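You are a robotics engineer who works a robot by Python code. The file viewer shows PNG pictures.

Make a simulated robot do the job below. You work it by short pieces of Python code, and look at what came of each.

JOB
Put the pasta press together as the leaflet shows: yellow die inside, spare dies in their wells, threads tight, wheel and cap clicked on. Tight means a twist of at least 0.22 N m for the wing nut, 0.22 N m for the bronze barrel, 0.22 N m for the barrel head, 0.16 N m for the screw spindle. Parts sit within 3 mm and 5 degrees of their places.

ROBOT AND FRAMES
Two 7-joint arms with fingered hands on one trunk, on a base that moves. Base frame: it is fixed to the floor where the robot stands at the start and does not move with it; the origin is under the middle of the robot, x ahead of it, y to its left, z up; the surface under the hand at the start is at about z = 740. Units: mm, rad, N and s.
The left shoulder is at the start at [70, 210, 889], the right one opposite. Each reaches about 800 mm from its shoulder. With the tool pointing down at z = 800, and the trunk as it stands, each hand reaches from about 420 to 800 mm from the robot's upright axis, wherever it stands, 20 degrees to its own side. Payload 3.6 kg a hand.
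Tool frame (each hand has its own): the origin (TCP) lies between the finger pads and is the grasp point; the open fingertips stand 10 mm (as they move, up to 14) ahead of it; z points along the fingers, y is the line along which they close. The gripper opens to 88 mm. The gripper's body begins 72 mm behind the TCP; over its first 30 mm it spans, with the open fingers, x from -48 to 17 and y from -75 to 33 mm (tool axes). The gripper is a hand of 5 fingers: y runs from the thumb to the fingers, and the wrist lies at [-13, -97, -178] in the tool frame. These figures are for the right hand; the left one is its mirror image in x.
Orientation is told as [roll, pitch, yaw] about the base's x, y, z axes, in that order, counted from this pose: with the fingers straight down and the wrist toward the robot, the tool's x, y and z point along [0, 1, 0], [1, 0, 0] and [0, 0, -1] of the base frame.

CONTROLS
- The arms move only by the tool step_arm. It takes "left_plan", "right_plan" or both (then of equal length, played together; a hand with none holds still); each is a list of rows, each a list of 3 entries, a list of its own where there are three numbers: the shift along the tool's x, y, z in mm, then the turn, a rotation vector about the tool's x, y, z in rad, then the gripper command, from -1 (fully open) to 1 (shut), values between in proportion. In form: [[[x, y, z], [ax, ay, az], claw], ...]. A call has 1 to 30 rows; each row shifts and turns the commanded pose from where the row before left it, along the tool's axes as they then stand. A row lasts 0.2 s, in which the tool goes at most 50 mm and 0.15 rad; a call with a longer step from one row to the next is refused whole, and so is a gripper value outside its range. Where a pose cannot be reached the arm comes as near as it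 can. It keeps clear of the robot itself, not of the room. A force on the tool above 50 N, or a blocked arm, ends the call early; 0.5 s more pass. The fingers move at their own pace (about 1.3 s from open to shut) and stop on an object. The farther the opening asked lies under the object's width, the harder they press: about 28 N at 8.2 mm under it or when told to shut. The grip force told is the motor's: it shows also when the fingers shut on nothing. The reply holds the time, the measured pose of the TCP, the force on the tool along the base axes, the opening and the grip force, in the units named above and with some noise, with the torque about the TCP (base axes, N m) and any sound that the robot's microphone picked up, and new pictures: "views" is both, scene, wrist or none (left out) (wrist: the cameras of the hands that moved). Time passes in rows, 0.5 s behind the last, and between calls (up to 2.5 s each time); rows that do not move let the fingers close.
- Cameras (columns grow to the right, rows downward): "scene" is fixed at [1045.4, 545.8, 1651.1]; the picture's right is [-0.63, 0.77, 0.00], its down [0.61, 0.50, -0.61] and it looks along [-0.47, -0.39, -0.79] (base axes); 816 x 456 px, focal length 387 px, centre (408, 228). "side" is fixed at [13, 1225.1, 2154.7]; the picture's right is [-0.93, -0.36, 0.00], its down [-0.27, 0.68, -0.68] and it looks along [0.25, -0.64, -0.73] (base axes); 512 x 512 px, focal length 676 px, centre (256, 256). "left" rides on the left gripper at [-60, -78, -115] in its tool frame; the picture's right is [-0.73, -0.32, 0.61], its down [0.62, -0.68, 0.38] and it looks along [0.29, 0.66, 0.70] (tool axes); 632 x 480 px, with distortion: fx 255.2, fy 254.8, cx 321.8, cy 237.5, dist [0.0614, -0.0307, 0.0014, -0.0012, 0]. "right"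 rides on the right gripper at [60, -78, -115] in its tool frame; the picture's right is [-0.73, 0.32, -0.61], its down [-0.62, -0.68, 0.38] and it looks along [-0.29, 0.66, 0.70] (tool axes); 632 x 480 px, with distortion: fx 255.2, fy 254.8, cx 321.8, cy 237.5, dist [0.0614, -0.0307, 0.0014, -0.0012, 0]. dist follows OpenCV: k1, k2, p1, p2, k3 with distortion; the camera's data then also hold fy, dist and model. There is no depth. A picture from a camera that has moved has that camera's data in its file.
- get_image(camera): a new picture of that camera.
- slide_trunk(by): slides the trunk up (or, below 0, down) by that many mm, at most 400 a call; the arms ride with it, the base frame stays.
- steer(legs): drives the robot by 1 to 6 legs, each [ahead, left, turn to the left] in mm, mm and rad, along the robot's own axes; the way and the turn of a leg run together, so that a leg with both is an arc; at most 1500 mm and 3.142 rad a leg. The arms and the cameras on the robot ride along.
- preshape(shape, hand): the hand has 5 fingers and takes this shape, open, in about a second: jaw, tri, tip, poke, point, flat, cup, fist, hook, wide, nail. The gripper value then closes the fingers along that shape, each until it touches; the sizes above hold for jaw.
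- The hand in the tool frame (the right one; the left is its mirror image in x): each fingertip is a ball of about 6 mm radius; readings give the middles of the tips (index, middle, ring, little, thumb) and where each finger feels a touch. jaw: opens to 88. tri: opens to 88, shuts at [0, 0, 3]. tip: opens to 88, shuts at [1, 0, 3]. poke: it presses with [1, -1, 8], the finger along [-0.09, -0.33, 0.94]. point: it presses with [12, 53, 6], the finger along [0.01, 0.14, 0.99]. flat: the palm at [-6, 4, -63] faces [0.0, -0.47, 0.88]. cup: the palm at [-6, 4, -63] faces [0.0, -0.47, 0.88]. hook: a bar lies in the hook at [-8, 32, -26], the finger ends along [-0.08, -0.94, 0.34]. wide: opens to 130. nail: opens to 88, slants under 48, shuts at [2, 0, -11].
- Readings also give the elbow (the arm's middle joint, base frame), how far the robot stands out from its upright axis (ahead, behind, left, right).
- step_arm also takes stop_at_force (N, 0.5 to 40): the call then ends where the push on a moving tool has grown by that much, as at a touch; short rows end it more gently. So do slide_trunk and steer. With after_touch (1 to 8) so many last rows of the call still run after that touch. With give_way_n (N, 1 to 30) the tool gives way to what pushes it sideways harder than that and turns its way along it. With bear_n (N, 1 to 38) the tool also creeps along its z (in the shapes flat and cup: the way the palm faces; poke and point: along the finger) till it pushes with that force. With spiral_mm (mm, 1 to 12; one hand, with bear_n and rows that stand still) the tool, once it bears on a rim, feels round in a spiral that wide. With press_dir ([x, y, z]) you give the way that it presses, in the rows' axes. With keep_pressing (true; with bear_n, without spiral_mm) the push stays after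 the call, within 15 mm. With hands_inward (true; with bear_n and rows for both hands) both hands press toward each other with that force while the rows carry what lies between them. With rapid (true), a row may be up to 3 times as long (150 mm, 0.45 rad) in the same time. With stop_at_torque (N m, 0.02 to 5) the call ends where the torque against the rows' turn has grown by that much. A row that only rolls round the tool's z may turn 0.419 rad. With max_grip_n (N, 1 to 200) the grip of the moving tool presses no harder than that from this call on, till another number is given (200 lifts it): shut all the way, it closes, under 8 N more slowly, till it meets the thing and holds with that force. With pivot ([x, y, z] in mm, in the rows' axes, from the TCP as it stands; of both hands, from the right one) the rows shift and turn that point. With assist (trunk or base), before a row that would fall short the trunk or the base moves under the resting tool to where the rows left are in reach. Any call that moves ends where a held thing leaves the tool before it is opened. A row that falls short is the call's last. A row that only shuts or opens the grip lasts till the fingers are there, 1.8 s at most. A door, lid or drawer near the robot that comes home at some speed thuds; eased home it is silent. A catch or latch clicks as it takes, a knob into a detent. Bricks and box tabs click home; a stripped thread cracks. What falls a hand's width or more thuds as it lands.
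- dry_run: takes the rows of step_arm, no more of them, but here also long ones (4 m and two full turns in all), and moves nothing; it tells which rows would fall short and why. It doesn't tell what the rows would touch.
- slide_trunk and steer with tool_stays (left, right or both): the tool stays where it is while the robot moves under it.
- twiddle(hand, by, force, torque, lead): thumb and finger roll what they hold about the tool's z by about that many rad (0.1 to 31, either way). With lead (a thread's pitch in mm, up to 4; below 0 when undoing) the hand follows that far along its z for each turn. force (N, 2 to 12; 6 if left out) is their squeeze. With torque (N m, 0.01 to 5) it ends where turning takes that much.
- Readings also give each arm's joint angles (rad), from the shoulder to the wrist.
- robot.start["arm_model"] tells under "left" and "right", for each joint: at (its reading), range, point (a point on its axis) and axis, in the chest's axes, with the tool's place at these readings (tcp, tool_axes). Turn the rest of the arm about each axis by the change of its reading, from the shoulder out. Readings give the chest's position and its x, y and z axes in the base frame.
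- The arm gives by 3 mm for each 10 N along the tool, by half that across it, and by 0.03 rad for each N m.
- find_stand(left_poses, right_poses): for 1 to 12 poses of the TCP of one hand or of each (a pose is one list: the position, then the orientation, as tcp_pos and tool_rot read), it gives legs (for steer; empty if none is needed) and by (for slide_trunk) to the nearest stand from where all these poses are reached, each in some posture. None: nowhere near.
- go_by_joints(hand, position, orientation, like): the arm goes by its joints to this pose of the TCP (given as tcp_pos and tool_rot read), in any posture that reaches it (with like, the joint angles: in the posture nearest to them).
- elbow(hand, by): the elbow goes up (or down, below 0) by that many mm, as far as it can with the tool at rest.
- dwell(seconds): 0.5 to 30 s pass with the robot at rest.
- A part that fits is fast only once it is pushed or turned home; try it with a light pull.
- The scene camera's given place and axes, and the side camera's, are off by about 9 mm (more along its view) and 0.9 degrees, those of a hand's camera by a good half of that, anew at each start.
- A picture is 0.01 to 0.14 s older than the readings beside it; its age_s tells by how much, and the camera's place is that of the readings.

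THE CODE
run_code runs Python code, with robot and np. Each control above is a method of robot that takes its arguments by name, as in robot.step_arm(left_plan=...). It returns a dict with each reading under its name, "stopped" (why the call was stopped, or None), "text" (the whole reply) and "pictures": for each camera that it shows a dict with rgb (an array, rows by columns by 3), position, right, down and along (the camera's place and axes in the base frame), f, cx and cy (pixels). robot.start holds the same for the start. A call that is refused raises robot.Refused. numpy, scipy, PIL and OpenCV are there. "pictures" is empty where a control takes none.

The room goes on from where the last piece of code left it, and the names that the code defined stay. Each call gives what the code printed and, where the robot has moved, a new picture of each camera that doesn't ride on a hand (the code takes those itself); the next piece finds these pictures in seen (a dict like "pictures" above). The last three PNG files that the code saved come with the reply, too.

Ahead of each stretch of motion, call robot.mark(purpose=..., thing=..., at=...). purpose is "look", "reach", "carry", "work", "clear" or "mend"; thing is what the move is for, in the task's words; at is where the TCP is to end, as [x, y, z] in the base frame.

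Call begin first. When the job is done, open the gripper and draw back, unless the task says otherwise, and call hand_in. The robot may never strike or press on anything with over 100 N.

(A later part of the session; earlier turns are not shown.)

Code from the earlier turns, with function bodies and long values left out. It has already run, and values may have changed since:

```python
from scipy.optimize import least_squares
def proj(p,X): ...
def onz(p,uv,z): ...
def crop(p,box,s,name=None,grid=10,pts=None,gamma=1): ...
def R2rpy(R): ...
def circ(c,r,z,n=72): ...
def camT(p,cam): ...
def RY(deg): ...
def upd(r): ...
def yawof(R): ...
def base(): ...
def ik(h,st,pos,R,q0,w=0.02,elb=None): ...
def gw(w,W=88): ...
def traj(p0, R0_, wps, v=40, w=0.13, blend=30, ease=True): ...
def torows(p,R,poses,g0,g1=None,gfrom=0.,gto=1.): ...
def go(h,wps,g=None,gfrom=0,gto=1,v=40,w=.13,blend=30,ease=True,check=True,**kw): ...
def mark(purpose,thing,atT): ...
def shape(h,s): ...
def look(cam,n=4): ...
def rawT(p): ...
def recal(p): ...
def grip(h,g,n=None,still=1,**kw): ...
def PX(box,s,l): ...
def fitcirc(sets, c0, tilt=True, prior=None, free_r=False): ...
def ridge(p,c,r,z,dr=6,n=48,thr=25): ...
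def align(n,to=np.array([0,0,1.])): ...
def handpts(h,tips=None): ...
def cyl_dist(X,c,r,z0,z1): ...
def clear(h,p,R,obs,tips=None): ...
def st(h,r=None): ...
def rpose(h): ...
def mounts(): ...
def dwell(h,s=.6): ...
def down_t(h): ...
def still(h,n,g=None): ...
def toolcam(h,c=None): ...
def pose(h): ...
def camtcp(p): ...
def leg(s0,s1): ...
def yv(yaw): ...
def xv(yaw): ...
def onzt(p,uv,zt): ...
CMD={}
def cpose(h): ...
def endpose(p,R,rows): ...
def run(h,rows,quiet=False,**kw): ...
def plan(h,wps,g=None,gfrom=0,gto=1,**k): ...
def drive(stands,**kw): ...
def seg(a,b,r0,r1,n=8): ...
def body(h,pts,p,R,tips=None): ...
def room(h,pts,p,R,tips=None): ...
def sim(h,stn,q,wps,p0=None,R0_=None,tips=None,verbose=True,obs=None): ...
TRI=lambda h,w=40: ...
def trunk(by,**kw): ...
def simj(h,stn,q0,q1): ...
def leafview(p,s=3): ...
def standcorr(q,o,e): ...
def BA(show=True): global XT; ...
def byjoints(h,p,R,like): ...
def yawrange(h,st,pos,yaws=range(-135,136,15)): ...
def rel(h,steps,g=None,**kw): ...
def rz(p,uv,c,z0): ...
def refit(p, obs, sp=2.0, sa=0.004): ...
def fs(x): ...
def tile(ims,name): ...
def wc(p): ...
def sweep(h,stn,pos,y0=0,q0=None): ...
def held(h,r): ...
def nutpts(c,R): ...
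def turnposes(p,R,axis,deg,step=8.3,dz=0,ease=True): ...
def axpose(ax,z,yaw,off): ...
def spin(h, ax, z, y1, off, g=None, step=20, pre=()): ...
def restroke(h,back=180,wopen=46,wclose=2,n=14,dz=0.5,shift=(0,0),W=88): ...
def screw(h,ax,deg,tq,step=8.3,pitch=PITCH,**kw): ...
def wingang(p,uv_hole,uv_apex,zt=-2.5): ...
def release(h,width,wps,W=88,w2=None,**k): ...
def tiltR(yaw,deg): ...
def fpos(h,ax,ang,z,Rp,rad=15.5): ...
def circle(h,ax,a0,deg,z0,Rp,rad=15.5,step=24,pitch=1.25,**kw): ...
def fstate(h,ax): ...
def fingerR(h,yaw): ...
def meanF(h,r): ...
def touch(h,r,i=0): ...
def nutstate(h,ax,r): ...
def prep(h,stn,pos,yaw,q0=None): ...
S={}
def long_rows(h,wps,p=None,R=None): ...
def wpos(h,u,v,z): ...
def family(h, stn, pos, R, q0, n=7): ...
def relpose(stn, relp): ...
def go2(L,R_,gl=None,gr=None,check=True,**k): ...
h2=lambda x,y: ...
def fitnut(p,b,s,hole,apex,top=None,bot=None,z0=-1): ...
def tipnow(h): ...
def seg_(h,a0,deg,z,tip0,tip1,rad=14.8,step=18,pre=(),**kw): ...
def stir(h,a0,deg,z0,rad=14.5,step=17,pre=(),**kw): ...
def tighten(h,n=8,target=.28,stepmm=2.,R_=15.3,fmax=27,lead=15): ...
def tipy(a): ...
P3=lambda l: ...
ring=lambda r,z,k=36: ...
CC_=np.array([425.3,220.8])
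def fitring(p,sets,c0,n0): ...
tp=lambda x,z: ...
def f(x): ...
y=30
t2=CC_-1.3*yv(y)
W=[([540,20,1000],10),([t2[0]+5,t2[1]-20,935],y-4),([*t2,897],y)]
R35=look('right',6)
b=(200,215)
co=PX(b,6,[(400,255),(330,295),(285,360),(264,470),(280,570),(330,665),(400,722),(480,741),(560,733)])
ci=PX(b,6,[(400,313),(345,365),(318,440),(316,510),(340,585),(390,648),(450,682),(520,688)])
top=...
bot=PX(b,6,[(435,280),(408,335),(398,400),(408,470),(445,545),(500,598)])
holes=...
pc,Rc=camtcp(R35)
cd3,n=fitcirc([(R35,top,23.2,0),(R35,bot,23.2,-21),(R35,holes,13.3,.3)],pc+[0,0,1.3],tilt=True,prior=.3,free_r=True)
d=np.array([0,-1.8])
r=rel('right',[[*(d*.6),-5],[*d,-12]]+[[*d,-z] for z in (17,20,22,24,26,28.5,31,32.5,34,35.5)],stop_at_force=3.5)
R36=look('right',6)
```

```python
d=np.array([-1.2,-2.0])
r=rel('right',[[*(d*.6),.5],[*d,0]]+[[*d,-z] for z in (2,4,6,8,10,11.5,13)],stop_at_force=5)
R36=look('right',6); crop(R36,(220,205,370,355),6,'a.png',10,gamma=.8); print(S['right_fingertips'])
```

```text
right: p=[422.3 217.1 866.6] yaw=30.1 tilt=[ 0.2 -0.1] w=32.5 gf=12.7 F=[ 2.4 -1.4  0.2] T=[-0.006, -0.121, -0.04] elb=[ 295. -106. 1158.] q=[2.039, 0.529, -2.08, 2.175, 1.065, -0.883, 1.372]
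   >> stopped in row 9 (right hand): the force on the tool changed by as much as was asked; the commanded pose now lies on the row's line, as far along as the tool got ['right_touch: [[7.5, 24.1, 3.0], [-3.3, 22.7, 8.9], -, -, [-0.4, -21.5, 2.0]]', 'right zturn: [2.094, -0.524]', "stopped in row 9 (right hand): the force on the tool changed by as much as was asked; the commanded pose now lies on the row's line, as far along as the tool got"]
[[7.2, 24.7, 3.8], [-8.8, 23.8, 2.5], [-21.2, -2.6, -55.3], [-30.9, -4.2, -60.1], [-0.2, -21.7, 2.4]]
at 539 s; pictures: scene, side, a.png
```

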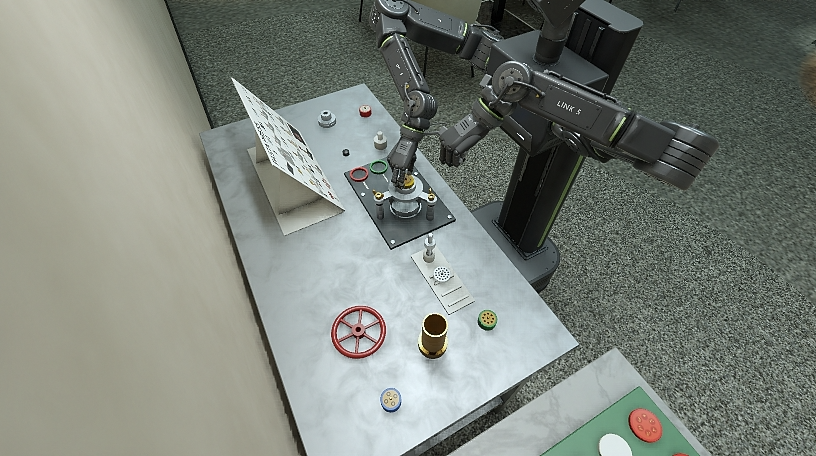

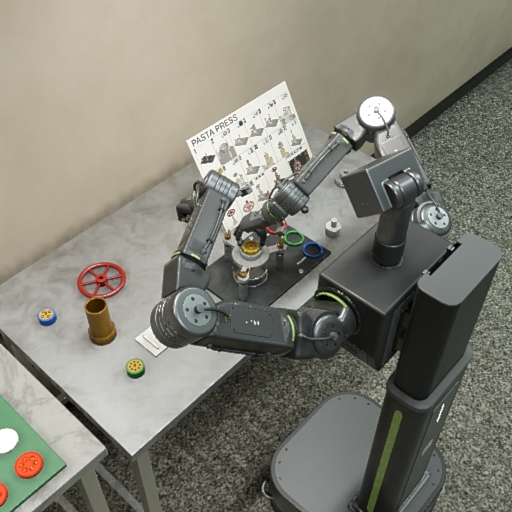

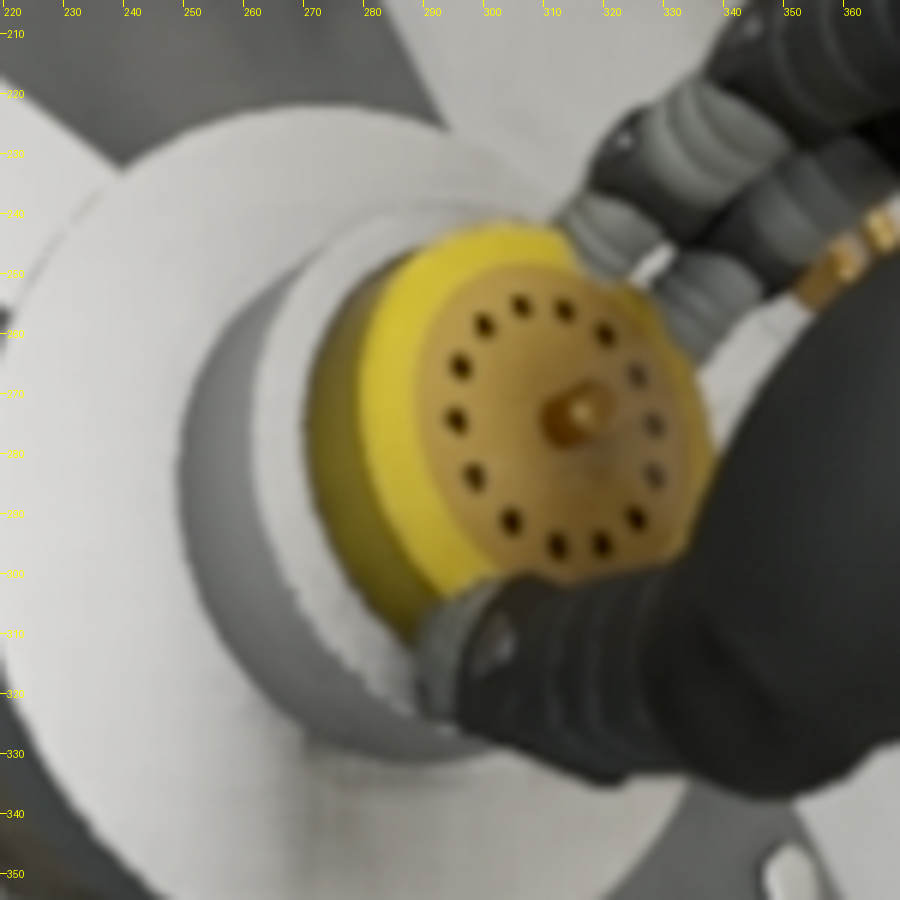

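```python
mark('clear','yellow die',[430,0,1030])
p,R=cpose('right'); g=gw(58)
r=run('right',still('right',2,g)+torows(p,R,traj(p,R,[(p+[0,0,40],R)],v=20),g))
R37=look('right',6); crop(R37,(200,225,340,365),7,'a.png',10,gamma=.8)
```

```text
right: p=[421.3 218.5 906. ] yaw=30.2 tilt=[-0.  -0.2] w=59.4 gf=0.1 F=[0.8 1.1 0.8] T=[-0.017, 0.015, -0.03] elb=[ 284. -114. 1180.] q=[2.117, 0.546, -2.028, 2.164, 1.222, -0.902, 1.278]
   >> None ['right zturn: [1.92, -2.094]']
at 542 s; pictures: scene, side, a.png
```

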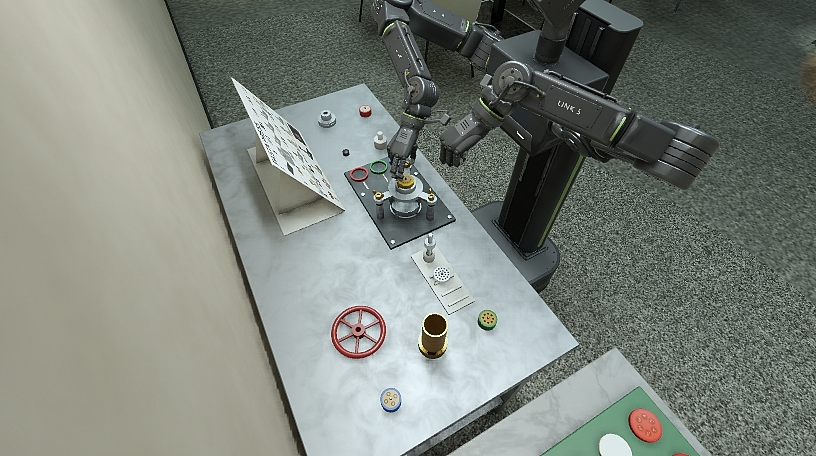

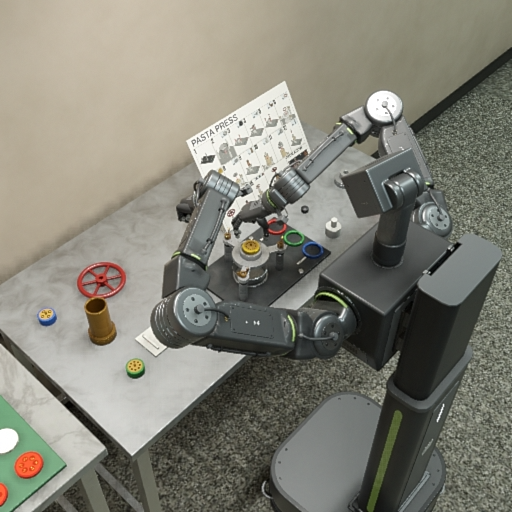

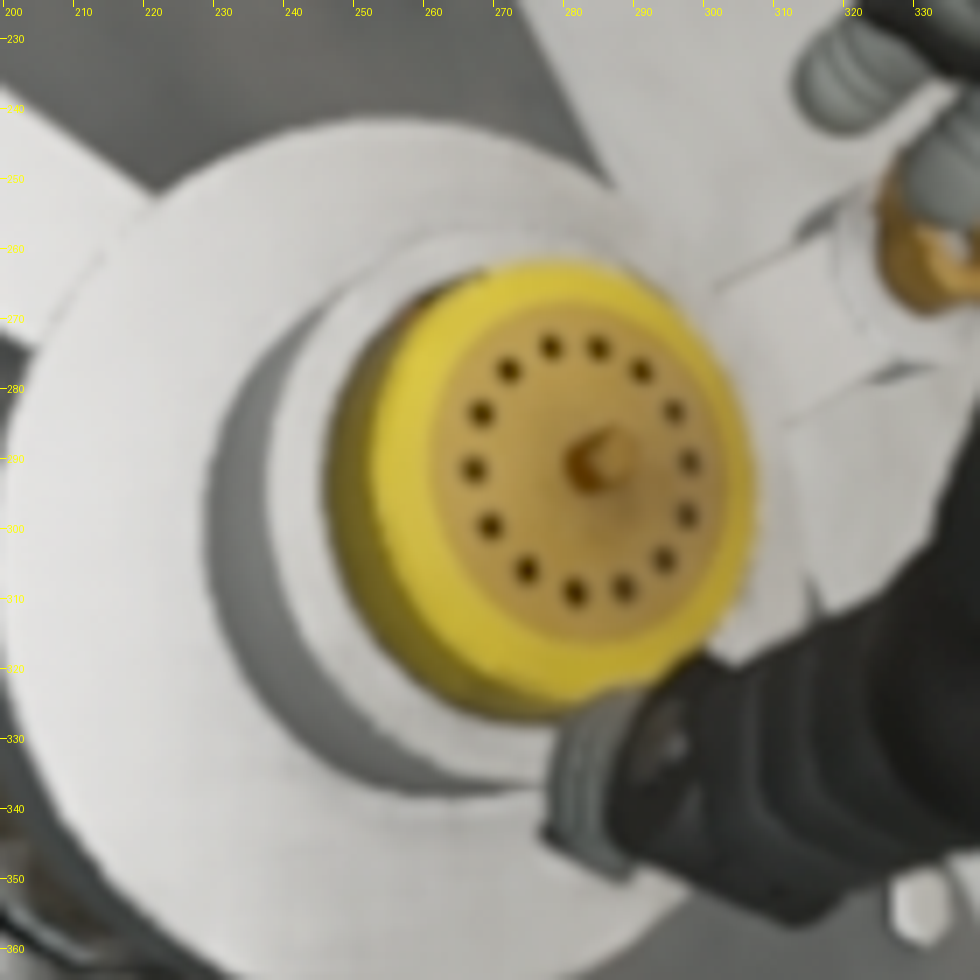

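```python
b=(200,225)
co=PX(b,7,[(490,228),(410,243),(330,300),(280,390),(266,490),(285,600),(340,700),(420,762),(510,783),(600,250)])
ci=PX(b,7,[(470,268),(400,310),(345,385),(323,480),(340,580),(390,662),(460,715),(530,728)])
cc,_=fitcirc([(R37,co,30.2,0),(R37,ci,24.7,0)],[*CC_,855.5],tilt=False,prior=.01,free_r=True)
top=PX(b,7,[(555,257),(630,272),(700,330),(745,410),(760,500),(745,590),(705,650),(560,703),(480,675),(410,600),(375,510),(375,410),(415,325),(480,275)])
holes=PX(b,7,[(551,347),(598,348),(642,371),(674,411),(690,462),(688,515),(665,561),(624,589),(575,593),(528,570),(490,526),(474,469),(482,413),(509,371)])
cdd,n=fitcirc([(R37,top,23.3,0),(R37,holes,13.1,.3)],[*cc[:2],862],tilt=True,prior=10)
print(rz(R37,top,cc,862),rz(R37,holes,cc,862))
```

```text
centre [425.91 221.04 855.5 ] tilt deg [ 0. -0.] dr [ 0.08 -0.07] rms 0.28
centre [424.92 221.07 866.64] tilt deg [ 0.7 -1. ] dr [0. 0.] rms 0.26
(array([ 23.5, 864.5]), np.float64(0.49)) (array([ 13.1, 865.9]), np.float64(0.11))
at 542 s; pictures: none, as the robot has not moved
```

```python
SV=np.array([455.6,481.4]); shape('left','tri')
mark('reach','sieve',[*SV,761])
CMD.clear()
Wl=[([450,485,920],-3),([SV[0]-1,SV[1],803],0)]
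SPIN={'spindle':(np.array([455.6,413.2]),16,745,856),'barrel':(np.array([568.6,626.8]),33,738,859)}
sim('left',base(),np.array(S['left_joint angles']),Wl+[([*SV,761],0)],tips=TRI('left',62),obs=SPIN)
r=go2(Wl,[([420,150,975],20),([410,-60,1030],0)],gl=gw(62),blend=50)
L43=look('left',6); crop(L43,(300,235,420,355),8,'a.png',10,proj(L43,circ(SV,23,761.6,36)),gamma=1.2)
```

```text
left: p=[ 408.2  405.1 1081.9] yaw=-8.6 tilt=[ 0.1 -0.4] w=80.9 gf=0.0 F=[ 0.6 -0.5  1. ] T=[-0.019, -0.007, 0.0] elb=[ 156.  675. 1213.] q=[2.559, 0.939, -1.965, 2.11, 1.735, -1.283, 0.983]
[[-5.8, 47.2, 3.1], [8.0, 44.7, 4.7], [21.4, -5.9, -47.0], [29.5, -7.6, -51.7], [0.4, -47.2, 2.3]]
ikerr 0.0 margin 0.15 | leaf hand/arm 338 419 | wall hand/arm 426 529 elbow [ 207.  701. 1079.] q [ 1.86  1.05 -2.31  2.13  0.68 -0.88  1.48] end [  0.3 337.5 419.  425.9 529.3]
    {'spindle': 36.0}
left: p=[453.1 480.9 802.5] yaw=-0.1 tilt=[ 0.  -0.2] w=63.6 gf=0.1 F=[-0.2 -0.1  0.2] T=[-0.019, -0.007, -0.01] elb=[ 186.  711. 1081.] q=[1.892, 1.124, -2.185, 2.175, 0.831, -0.96, 1.332]
   >> None ['left zturn: [0.698, -1.745]', 'right zturn: [0.524, -1.571]']
right: p=[ 407.2  -60.4 1030.1] yaw=0.1 tilt=[0.  0.3] w=59.4 gf=0.0 F=[ 0.3  0.6 -0.1] T=[-0.013, 0.006, 0.0] elb=[ 107. -269. 1122.] q=[2.569, 1.332, -2.077, 2.185, 1.539, -1.389, 0.845]
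   >> None ['left zturn: [0.698, -1.745]', 'right zturn: [0.524, -1.571]']
at 545 s; pictures: scene, side, a.png
```

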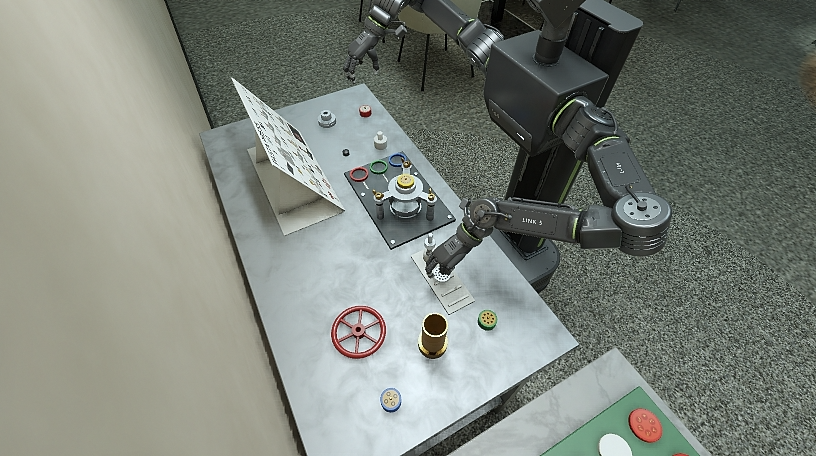

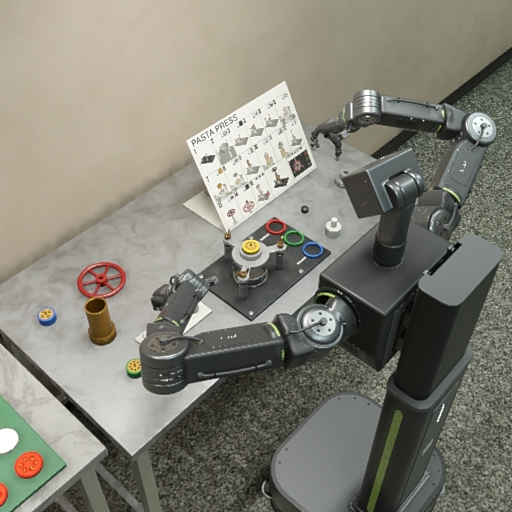

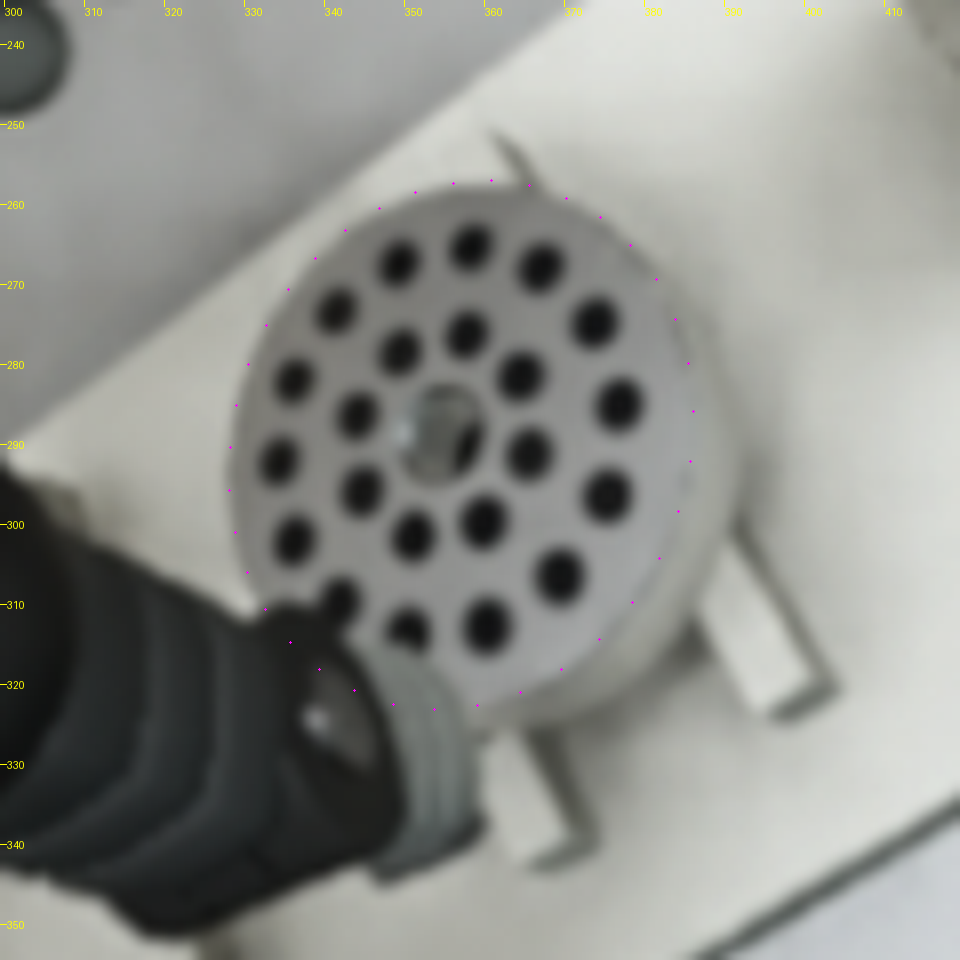

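```python
t=SV-[1.8,0]; CMD.pop('left',None)
r=go('left',[([*t,780],0),([*t,760.8],0)],v=16,blend=8)
r=grip('left',gw(30),9,still=3)
if S['left_grasp_force']<6: r=dwell('left',.6)
if held('left',r):
    mark('carry','sieve',[*CC_,875])
    p,R=cpose('left'); y=-30; t2=CC_-1.3*yv(y)
    W=[(p+[0,0,30],0),([450,470,895],-5),([440,370,925],-18),([*t2,915],y),([*t2,897],y)]
    sim('left',base(),np.array(S['left_joint angles']),W,tips=TRI('left',40),obs=SPIN)
    r=go('left',W,blend=35)
L44=look('left',6); crop(L44,(280,215,410,345),8,'a.png',10,gamma=.9); print(S['left_fingertips'])
```

```text
left: p=[454.1 481.7 760.2] yaw=-0.2 tilt=[0.2 0.2] w=65.5 gf=0.0 F=[-0.6 -0.1  0.5] T=[-0.015, -0.017, 0.02] elb=[ 196.  706. 1064.] q=[1.768, 1.093, -2.19, 2.129, 0.688, -0.918, 1.414]
   >> None ['left zturn: [0.524, -1.92]']
left: p=[456.4 482.  761.5] yaw=-0.1 tilt=[0.6 0.3] w=40.7 gf=8.5 F=[6.3 0.6 1.5] T=[0.003, -0.117, 0.0] elb=[ 196.  706. 1064.] q=[1.77, 1.093, -2.189, 2.131, 0.684, -0.92, 1.415]
   >> None ['left_mean force: [3.65, -0.42, 0.64]', 'left_touch: [[-6.9, 25.7, 4.0], [6.5, 27.2, 6.3], -, -, [-0.4, -18.9, 1.7]]', 'left zturn: [0.524, -1.92]']
   tips [[-6.9, 28.2, 2.8], [7.2, 29.8, 4.0], [19.9, -5.1, -52.7], [29.6, -7.3, -57.3], [0.6, -23.8, 1.7]]
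ikerr 0.0 margin 0.29 | leaf hand/arm 205 362 | wall hand/arm 437 530 elbow [ 306.  560. 1152.] q [ 1.97  0.47 -1.9   2.09  1.17 -1.    1.28] end [  0.4 205.3 362.  457.3 541.5]
    {'spindle': 35.1}
left: p=[424.7 219.8 897.3] yaw=-29.9 tilt=[-0.1 -0. ] w=38.1 gf=9.2 F=[ 0.1 -0.5 -1.6] T=[0.0, 0.0, 0.05] elb=[ 300.  559. 1155.] q=[1.974, 0.466, -1.904, 2.091, 1.175, -0.991, 1.281]
   >> None ['left_touch: [[-5.8, 23.3, 3.6], [5.4, 22.1, 2.9], -, -, [-2.2, -21.2, 2.4]]', 'left zturn: [2.094, -1.745]']
[[-8.0, 27.3, 3.7], [7.0, 24.9, 2.6], [21.2, -3.5, -54.9], [30.9, -3.9, -58.4], [-1.4, -25.2, 3.3]]
at 552 s; pictures: scene, side, a.png
```

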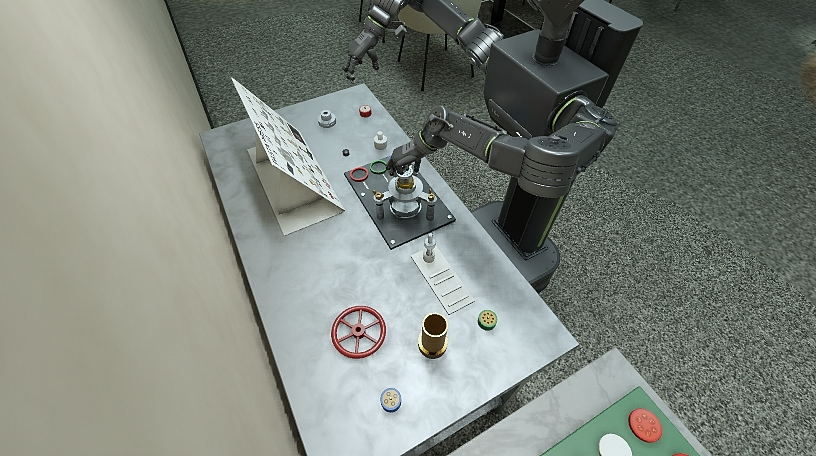

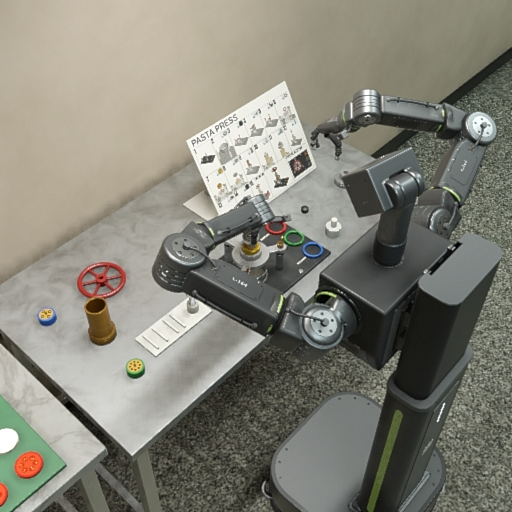

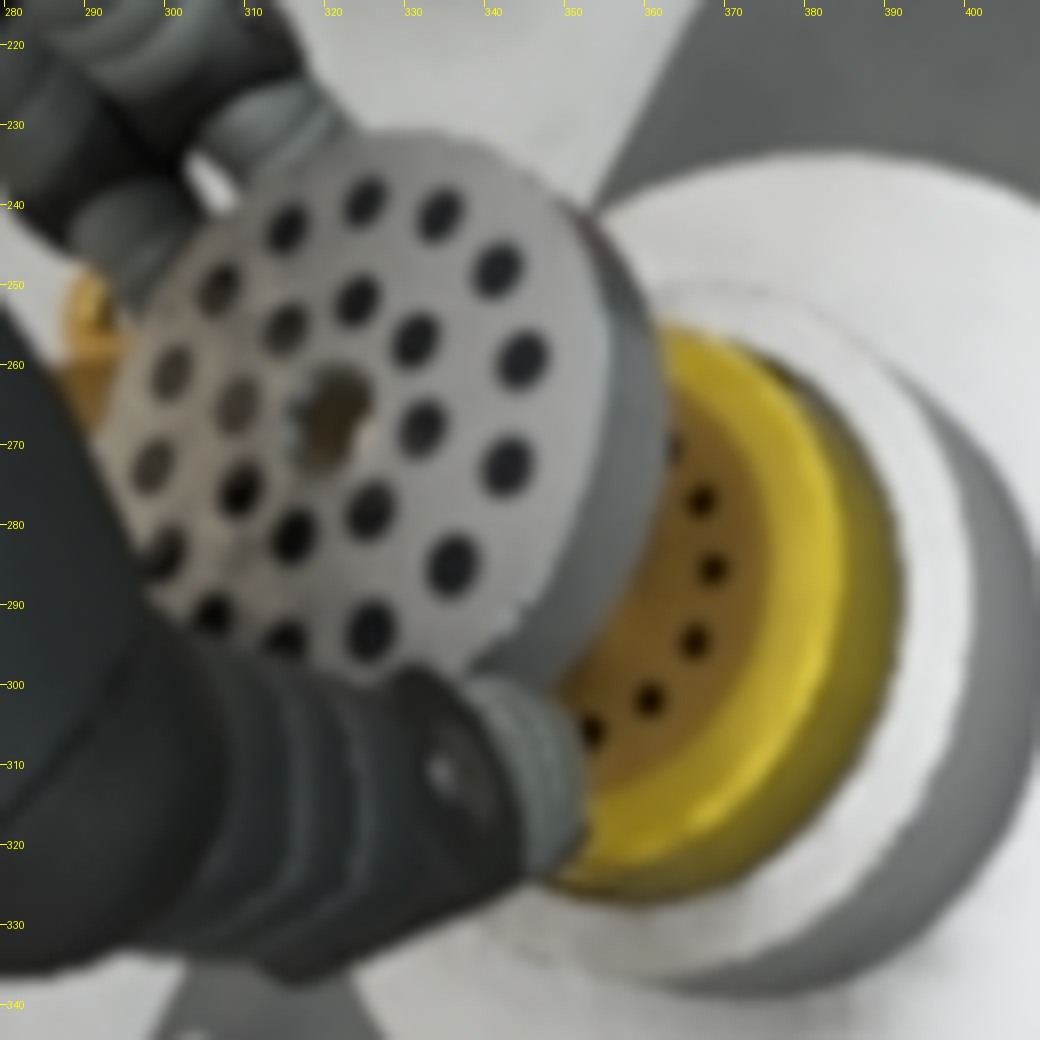

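```python
b3_=(300,235)
ho=PX(b3_,8,[(470,247),(540,268),(594,323),(619,404),(607,496),(560,577),(487,627),(293,541),(279,462),(293,382),(336,311),(399,263)])
hi=PX(b3_,8,[(466,335),(521,376),(529,453),(484,521),(413,535),(362,492),(357,415),(401,352)])
s0,_=fitcirc([(L43,ho,17,0),(L43,hi,9,0),(L43,PX(b3_,8,[(470,184),(560,196),(640,255),(688,350),(694,450),(670,545),(600,640),(520,692),(245,590),(227,480),(245,375),(300,280),(380,212)]),23,0)],[*SV,761.6],tilt=False,prior=.01,free_r=True)
print('sieve foot',rz(L43,PX(b3_,8,[(742,430),(735,530),(690,625),(620,695),(540,727)]),s0,752))
b=(280,215)
ho=PX(b,8,[(365,200),(440,215),(497,270),(522,360),(507,466),(452,565),(371,632),(211,615),(153,466),(171,375),(217,288),(287,230)])
hi=PX(b,8,[(356,300),(415,340),(422,428),(371,512),(293,537),(240,492),(238,403),(285,330)])
to=PX(b,8,[(420,128),(500,155),(570,220),(605,310),(607,410),(580,510),(520,610),(370,688),(95,450),(125,335),(175,255),(245,190),(330,140)])
pc,Rc=camtcp(L44)
cs,n=fitcirc([(L44,ho,17,0),(L44,hi,9,0),(L44,to,23,0)],pc+[0,0,1.5],tilt=True,prior=.01,free_r=True); print('tool',((cs-pc)@Rc).round(1),pc)
dt=PX(b,8,[(680,325),(750,360),(810,440),(840,540),(835,650),(795,745),(720,820),(630,862)]); dh=PX(b,8,[(702,500),(712,570),(695,641),(651,701),(590,733)])
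cdd,_=fitcirc([(L44,dt,23.3,0),(L44,dh,13.1,.3)],[*CC_,865],tilt=False,prior=.01)
cdd2,_=fitcirc([(L44,dt,23.3,0),(L44,dh,13.1,.3)],[*CC_,865],tilt=False,prior=5)
co=PX(b,8,[(700,283),(790,302),(880,360),(945,460),(973,590),(958,710),(905,825),(820,915),(720,965),(620,978)]); ci=PX(b,8,[(810,385),(880,470),(908,590),(893,700),(840,795),(760,870),(660,905),(560,895)])
fitcirc([(L44,co,30.2,0),(L44,ci,24.7,0)],[*CC_,855.5],tilt=False,prior=.01)
```

```text
centre [455.49 481.79 761.6 ] tilt deg [ 0. -0.] dr [ 0.01 -0.04  0.15] rms 0.2
sieve foot (array([ 22.9, 750.9]), np.float64(0.08))
centre [427.03 215.15 898.79] tilt deg [-1.7 -0.5] dr [-0.43 -0.2  -0.25] rms 0.4
tool [-2.3  3.7 -1.5] [425.   219.02 897.29]
centre [424.82 218.02 865.  ] tilt deg [-0. -0.] dr [0. 0.] rms 0.3
centre [424.72 218.02 865.18] tilt deg [-0. -0.] dr [0. 0.] rms 0.3
centre [425.04 218.03 855.5 ] tilt deg [-0. -0.] dr [0. 0.] rms 0.23
at 552 s; pictures: none, as the robot has not moved
```

```python
cs,n=fitcirc([(L44,ho,17,0),(L44,hi,8.96,0),(L44,to,23.1,0)],pc+[0,0,0],tilt=True,prior=5); print('tool',((cs-pc)@Rc).round(1))
bot=cs-10.5*n; d=np.array([424.8,218.0])-bot[:2]; print(d)
CMD.pop('left',None)
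r=rel('left',[[*(d*.6),-4],[*d,-8]]+[[*d,-z] for z in (11,13,14.5,16,17.5,19,20.5,22,23.5,25)],stop_at_force=3)
L45=look('left',6); crop(L45,(280,215,410,345),8,'a.png',10,gamma=.9); print(S['left_fingertips'])
```

```text
centre [428.94 215.23 896.7 ] tilt deg [-1.7 -0.5] dr [0. 0. 0.] rms 0.4
tool [-1.3  5.3  0.6]
[-4.46  2.67]
left: p=[420.6 222.5 878.8] yaw=-29.9 tilt=[-0.1 -0. ] w=38.4 gf=9.1 F=[ 0.9  0.7 -0.3] T=[0.035, -0.008, 0.02] elb=[ 307.  563. 1141.] q=[1.936, 0.473, -1.923, 2.117, 1.103, -0.993, 1.323]
   >> stopped in row 11 (left hand): the force on the tool changed by as much as was asked; the commanded pose now lies on the row's line, as far along as the tool got ['left_touch: [[-5.9, 23.0, 3.1], [6.3, 21.0, 3.0], -, -, [-0.8, -21.4, 2.0]]', 'left zturn: [2.094, -1.745]', "stopped in row 11 (left hand): the force on the tool changed by as much as was asked; the commanded pose now lies on the row's line, as far along as the tool got"]
[[-8.0, 27.3, 3.7], [7.0, 24.9, 2.6], [21.2, -3.5, -54.9], [30.9, -3.9, -58.4], [-0.8, -25.2, 1.7]]
at 554 s; pictures: scene, side, a.png
```

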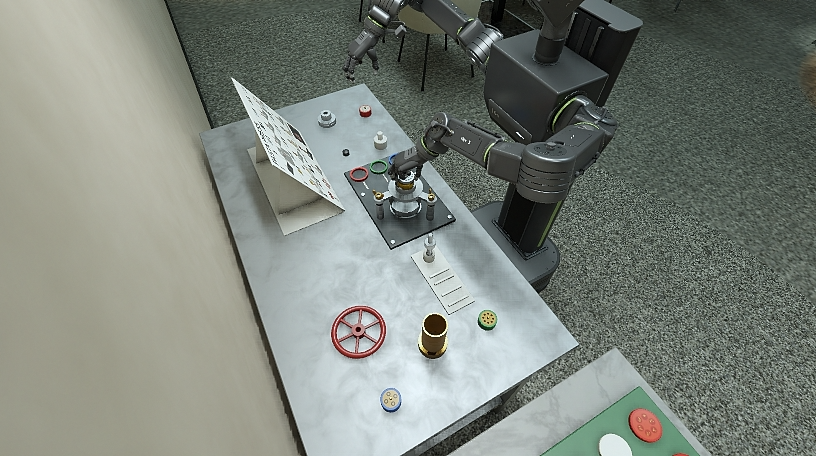

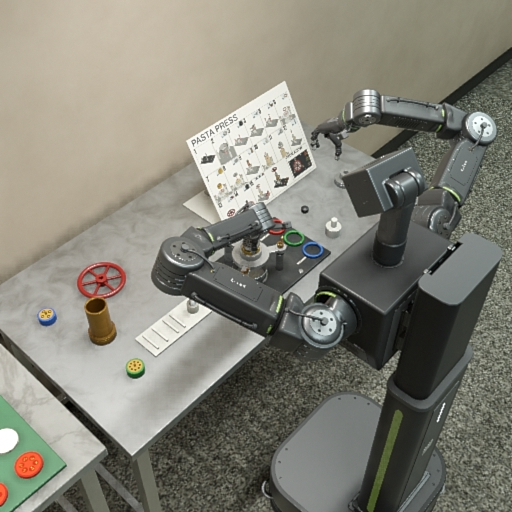

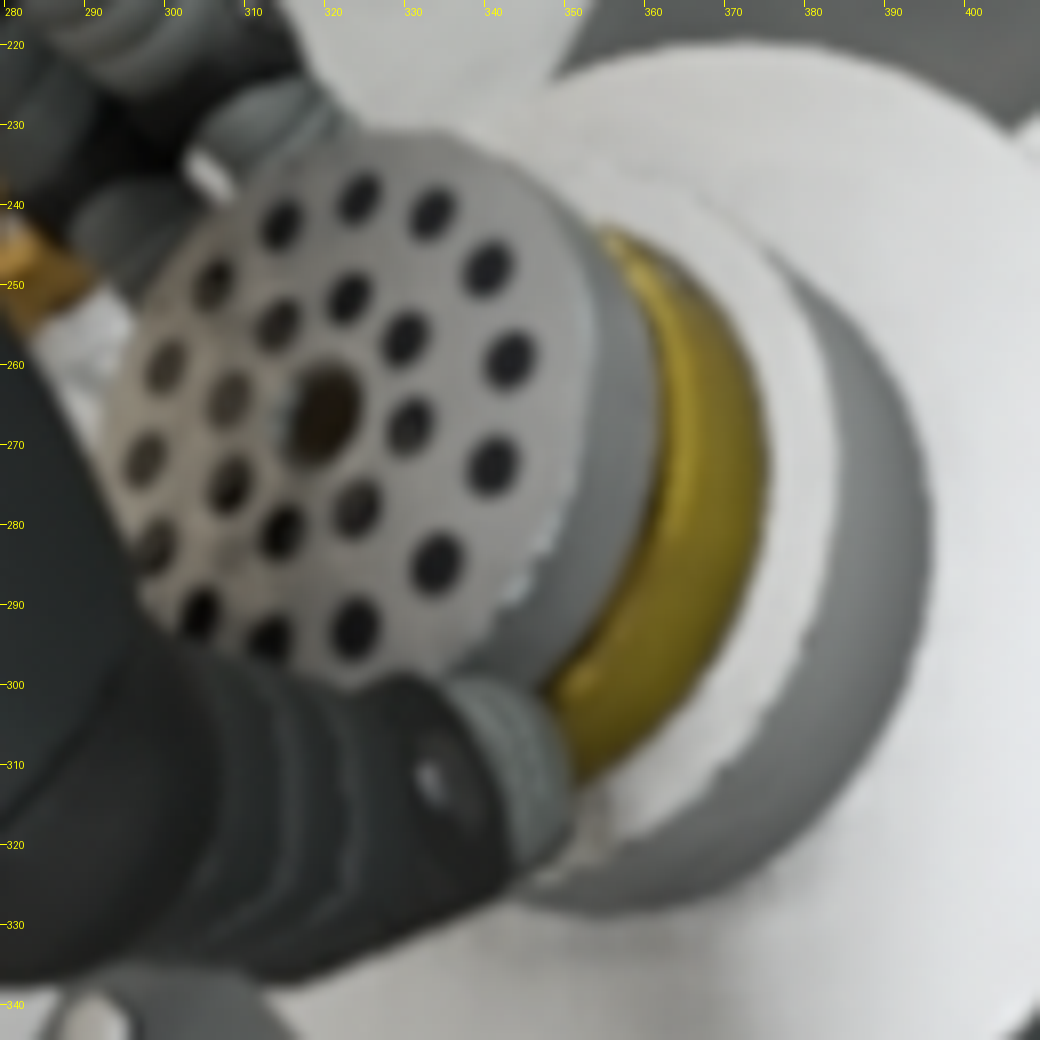

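```python
r=run('left',still('left',3),bear_n=3,give_way_n=1.5)
mark('clear','sieve',[440,330,960])
p,R=cpose('left'); g=gw(60)
r=run('left',still('left',2,g)+torows(p,R,traj(p,R,[(p+[0,0,38],R)],v=20),g))
L46=look('left',6); crop(L46,(300,225,430,355),8,'a.png',10,gamma=.9)
```

```text
left: p=[421.  222.9 878.5] yaw=-29.9 tilt=[-0.  -0.1] w=38.4 gf=9.3 F=[1.4 0.1 1.1] T=[0.002, 0.022, -0.03] elb=[ 306.  563. 1140.] q=[1.934, 0.475, -1.923, 2.117, 1.101, -0.991, 1.323]
   >> None ['left_mean force: [1.04, -0.58, 0.13]', 'left_touch: [[-5.8, 24.5, 2.7], [6.2, 21.8, 3.3], -, -, [-2.4, -21.2, 1.6]]', 'left zturn: [2.094, -1.745]']
left: p=[421.8 223.4 914. ] yaw=-30.0 tilt=[-0.1 -0.1] w=59.5 gf=0.0 F=[-0.4  0.4  0.3] T=[-0.002, -0.022, 0.0] elb=[ 296.  565. 1159.] q=[1.995, 0.489, -1.868, 2.103, 1.223, -1.019, 1.248]
   >> None ['left zturn: [2.094, -1.745]']
at 558 s; pictures: scene, side, a.png
```

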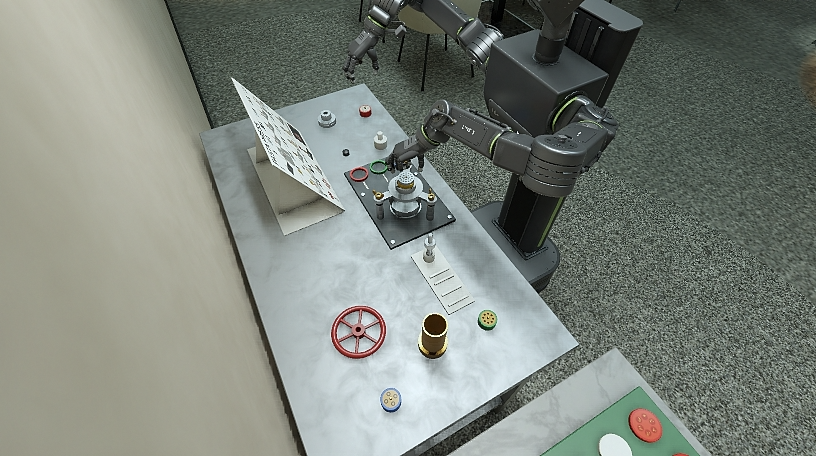

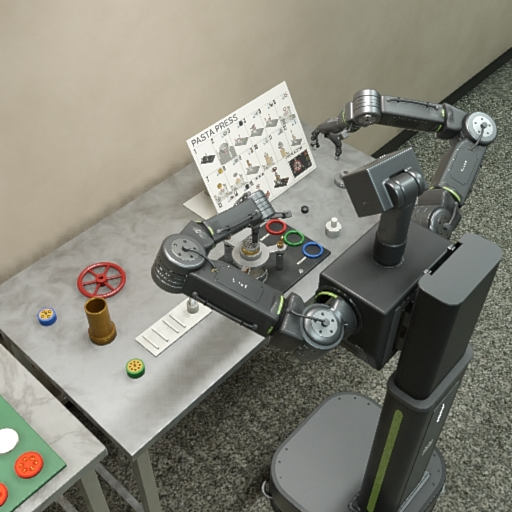

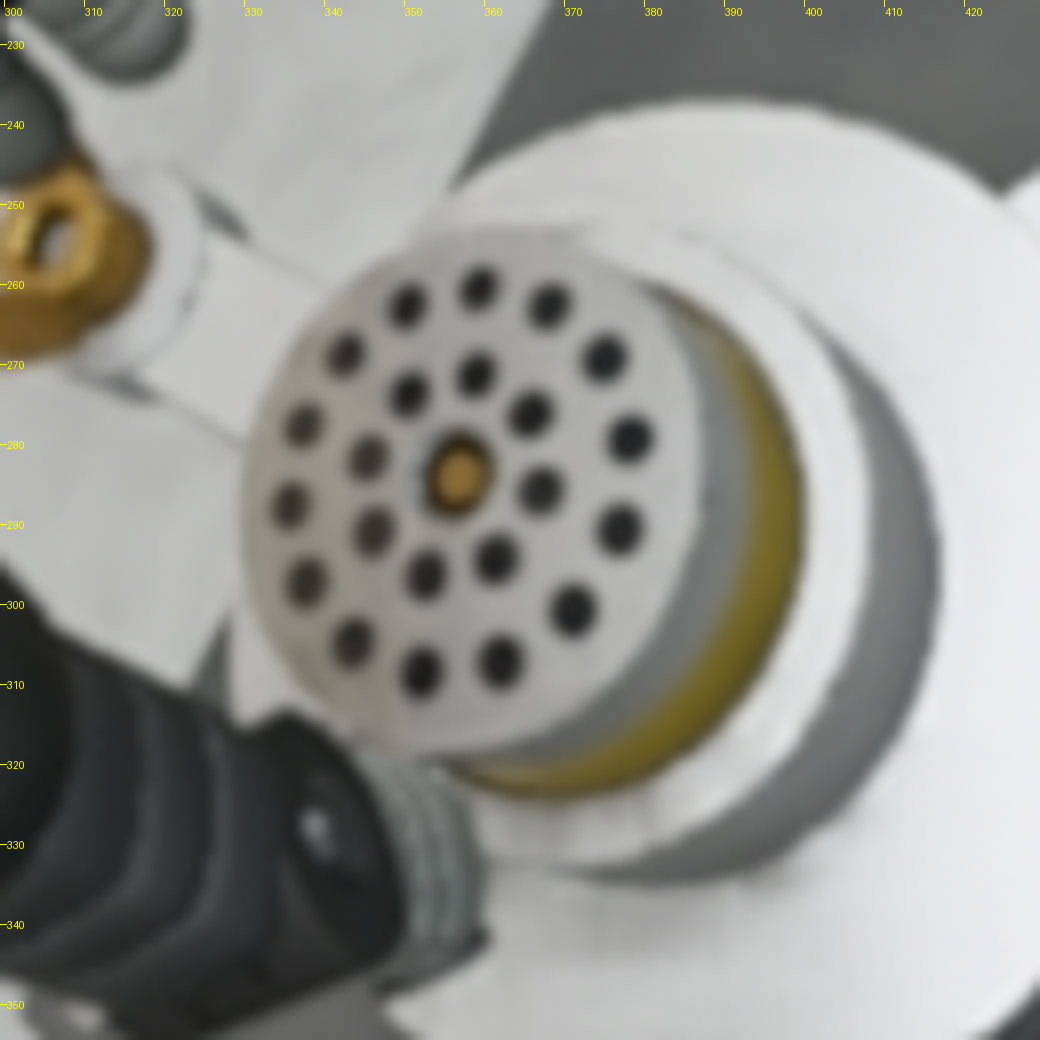

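```python
BR=np.array([568.6,626.8]); p,R=cpose('left')
def yrange(h,pos,ymid=0,step=15):
    out=[]
    for sg in (1,-1):
        wps=[(pos,ymid)]+[(pos,ymid+sg*k) for k in range(step,211,step)]
        t=robot.dry_run(**{h+'_plan':long_rows(h,wps)})['text']
        import re
        if t.startswith('every'): out.append(ymid+sg*210)
        else: k=int(re.search(r'row (\d+)',t).group(1)); out.append(ymid+sg*step*(k-2))
    return out
print('left at press',[(z,yrange('left',[425,219,z])) for z in (943,975,1020)])
mark('reach','bronze barrel',[*BR,840])
W=[([450,330,950],-20),([550,590,935],5),([BR[0]-2,BR[1],893],10)]
sim('left',base(),np.array(S['left_joint angles']),W+[([*BR,840],10)],tips=TRI('left',70))
r=go('left',W,g=gw(72),blend=50)
L47=look('left',6); crop(L47,(290,215,470,395),6,'a.png',10,proj(L47,np.vstack([circ(BR,26,858.6,36),circ(BR,33,739,36)])),gamma=.7)
```

```text
left at press [(943, [60, -135]), (975, [60, -135]), (1020, [60, -135])]
ikerr 0.0 margin 0.34 | leaf hand/arm 210 381 | wall hand/arm 308 417 elbow [ 199.  706. 1085.] q [ 1.86  1.09 -2.08  1.55  1.25 -0.82  0.81] end [  0.5 431.3 494.3 308.3 417. ]
left: p=[564.4 626.5 892.5] yaw=10.1 tilt=[-0.1  0. ] w=71.2 gf=0.1 F=[ 0.  -0.1  0.6] T=[0.017, -0.015, 0.0] elb=[ 187.  706. 1097.] q=[1.96, 1.11, -2.033, 1.566, 1.325, -0.941, 0.733]
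   >> None ['left zturn: [1.396, -1.396]']
at 562 s; pictures: scene, side, a.png
```

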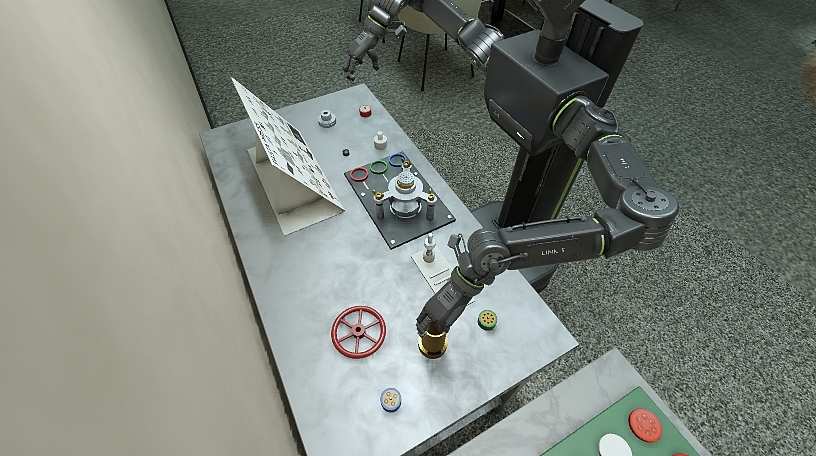

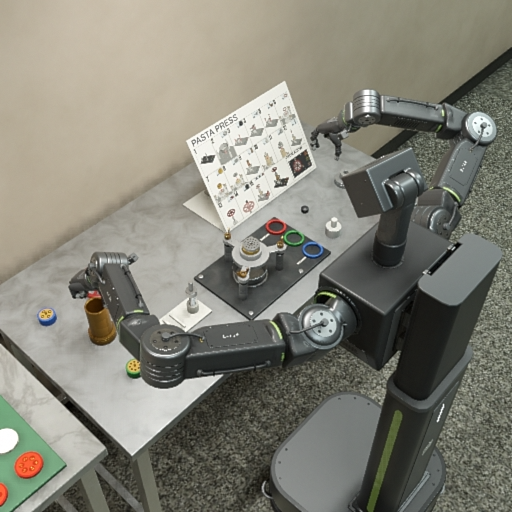

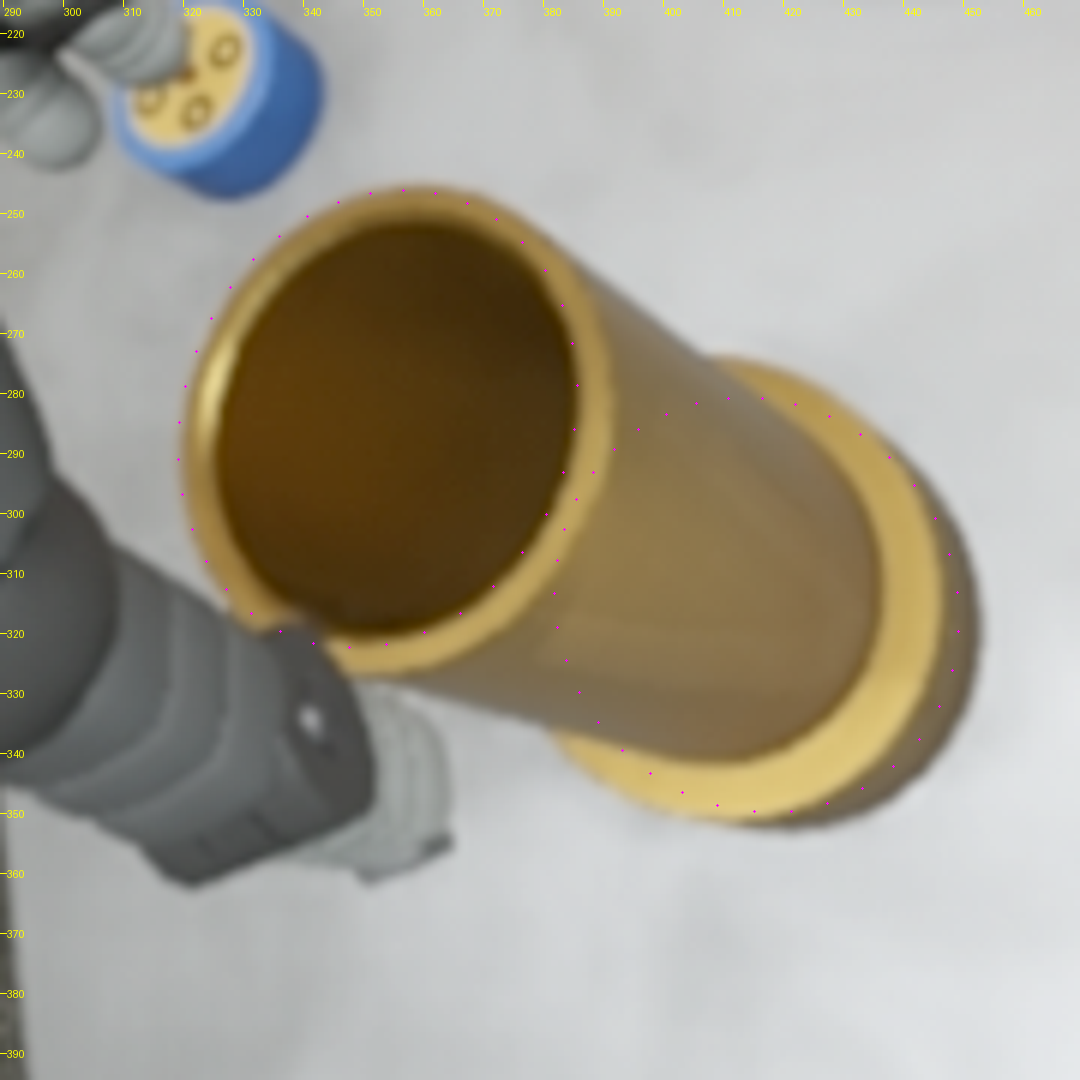

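```python
b=(290,215)
to=PX(b,6,[(420,183),(500,200),(570,265),(607,350),(610,440),(580,540),(520,620),(440,668),(370,678),(225,595),(188,510),(183,420),(210,320),(270,240),(345,195)])
ti=PX(b,6,[(415,220),(485,238),(545,295),(578,380),(570,470),(535,550),(470,612),(380,636),(255,580),(218,490),(222,390),(260,300),(330,238)])
fb=PX(b,6,[(965,540),(983,620),(970,710),(925,778),(860,820),(790,830)])
ft=PX(b,6,[(720,353),(800,375),(880,440),(930,520),(942,610),(920,700),(860,780),(770,820),(680,818),(600,785),(555,738)])
tb=PX(b,6,[(800,420),(855,490),(880,580),(865,670),(810,738),(720,763),(640,755)])
def f(x):
    c=x[:2]; g=lambda uv,z,r: np.linalg.norm(onz(L47,uv,z)[:,:2]-c,axis=1)-r
    return np.r_[g(to,x[2],x[3]),g(ti,x[2],x[4]),g(fb,739,x[5]),g(ft,x[6],x[5]),g(tb,x[7],x[3])]
s=least_squares(f,[*BR,858,27,24,35,760,765]); print(s.x.round(1),np.abs(s.fun).max().round(2),camtcp(L47)[0])
```

```text
[567.2 625.7 857.3  28.1  23.7  34.8 762.2 766.5] 1.07 [563.91 626.84 891.96]
at 562 s; pictures: none, as the robot has not moved
```

```python
BR=s.x[:2].copy(); y=10; t=BR-1.5*yv(y); CMD.pop('left',None)
r=go('left',[([*t,872],y),([*t,840],y)],v=18,blend=8)
r=grip('left',gw(34),24,still=3)
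if S['left_grasp_force']<12: r=dwell('left',.6)
if held('left',r):
    mark('carry','bronze barrel',[*CC_,945])
    p,R=cpose('left'); r=go('left',[(p+[0,0,35],R)],v=14)
L48=look('left',6); crop(L48,(260,190,460,390),5,'a.png',10,gamma=.7); print(S['left_fingertips'])
```

```text
left: p=[566.1 625.3 840.5] yaw=10.1 tilt=[-0.1  0. ] w=71.2 gf=0.1 F=[ 0.9  0.6 -0.2] T=[0.002, 0.022, 0.0] elb=[ 196.  704. 1084.] q=[1.873, 1.091, -2.087, 1.555, 1.25, -0.82, 0.81]
   >> None ['left zturn: [1.396, -1.396]']
left: p=[565.7 625.3 840.5] yaw=10.0 tilt=[-0.1 -0. ] w=43.1 gf=24.1 F=[-1.8  0.9  0.4] T=[-0.056, 0.032, -0.04] elb=[ 196.  704. 1084.] q=[1.871, 1.091, -2.087, 1.555, 1.251, -0.82, 0.81]
   >> None ['left_mean force: [-0.64, 0.19, -0.13]', 'left_touch: [[-6.3, 27.2, 3.7], [6.8, 26.4, 3.0], -, -, [-0.3, -27.0, 2.7]]', 'left zturn: [1.396, -1.396]']
   tips [[-6.9, 29.4, 4.6], [6.4, 30.1, 2.4], [20.6, -5.7, -52.1], [30.2, -6.6, -57.3], [0.3, -29.5, 3.1]]
left: p=[568.1 627.6 874.6] yaw=10.0 tilt=[-0.  -0.1] w=41.9 gf=24.3 F=[-0.4  0.3 -8. ] T=[0.002, -0.032, -0.02] elb=[ 186.  708. 1090.] q=[1.925, 1.105, -2.046, 1.557, 1.304, -0.899, 0.749]
   >> None ['left_touch: [[-6.8, 28.1, 4.5], [6.0, 26.4, 3.0], -, -, [0.5, -26.9, 4.1]]', 'left zturn: [1.396, -1.396]']
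[[-6.8, 31.0, 4.4], [6.4, 30.1, 2.4], [20.9, -4.0, -54.6], [31.1, -4.9, -58.9], [0.4, -30.0, 3.4]]
at 566 s; pictures: scene, side, a.png
```

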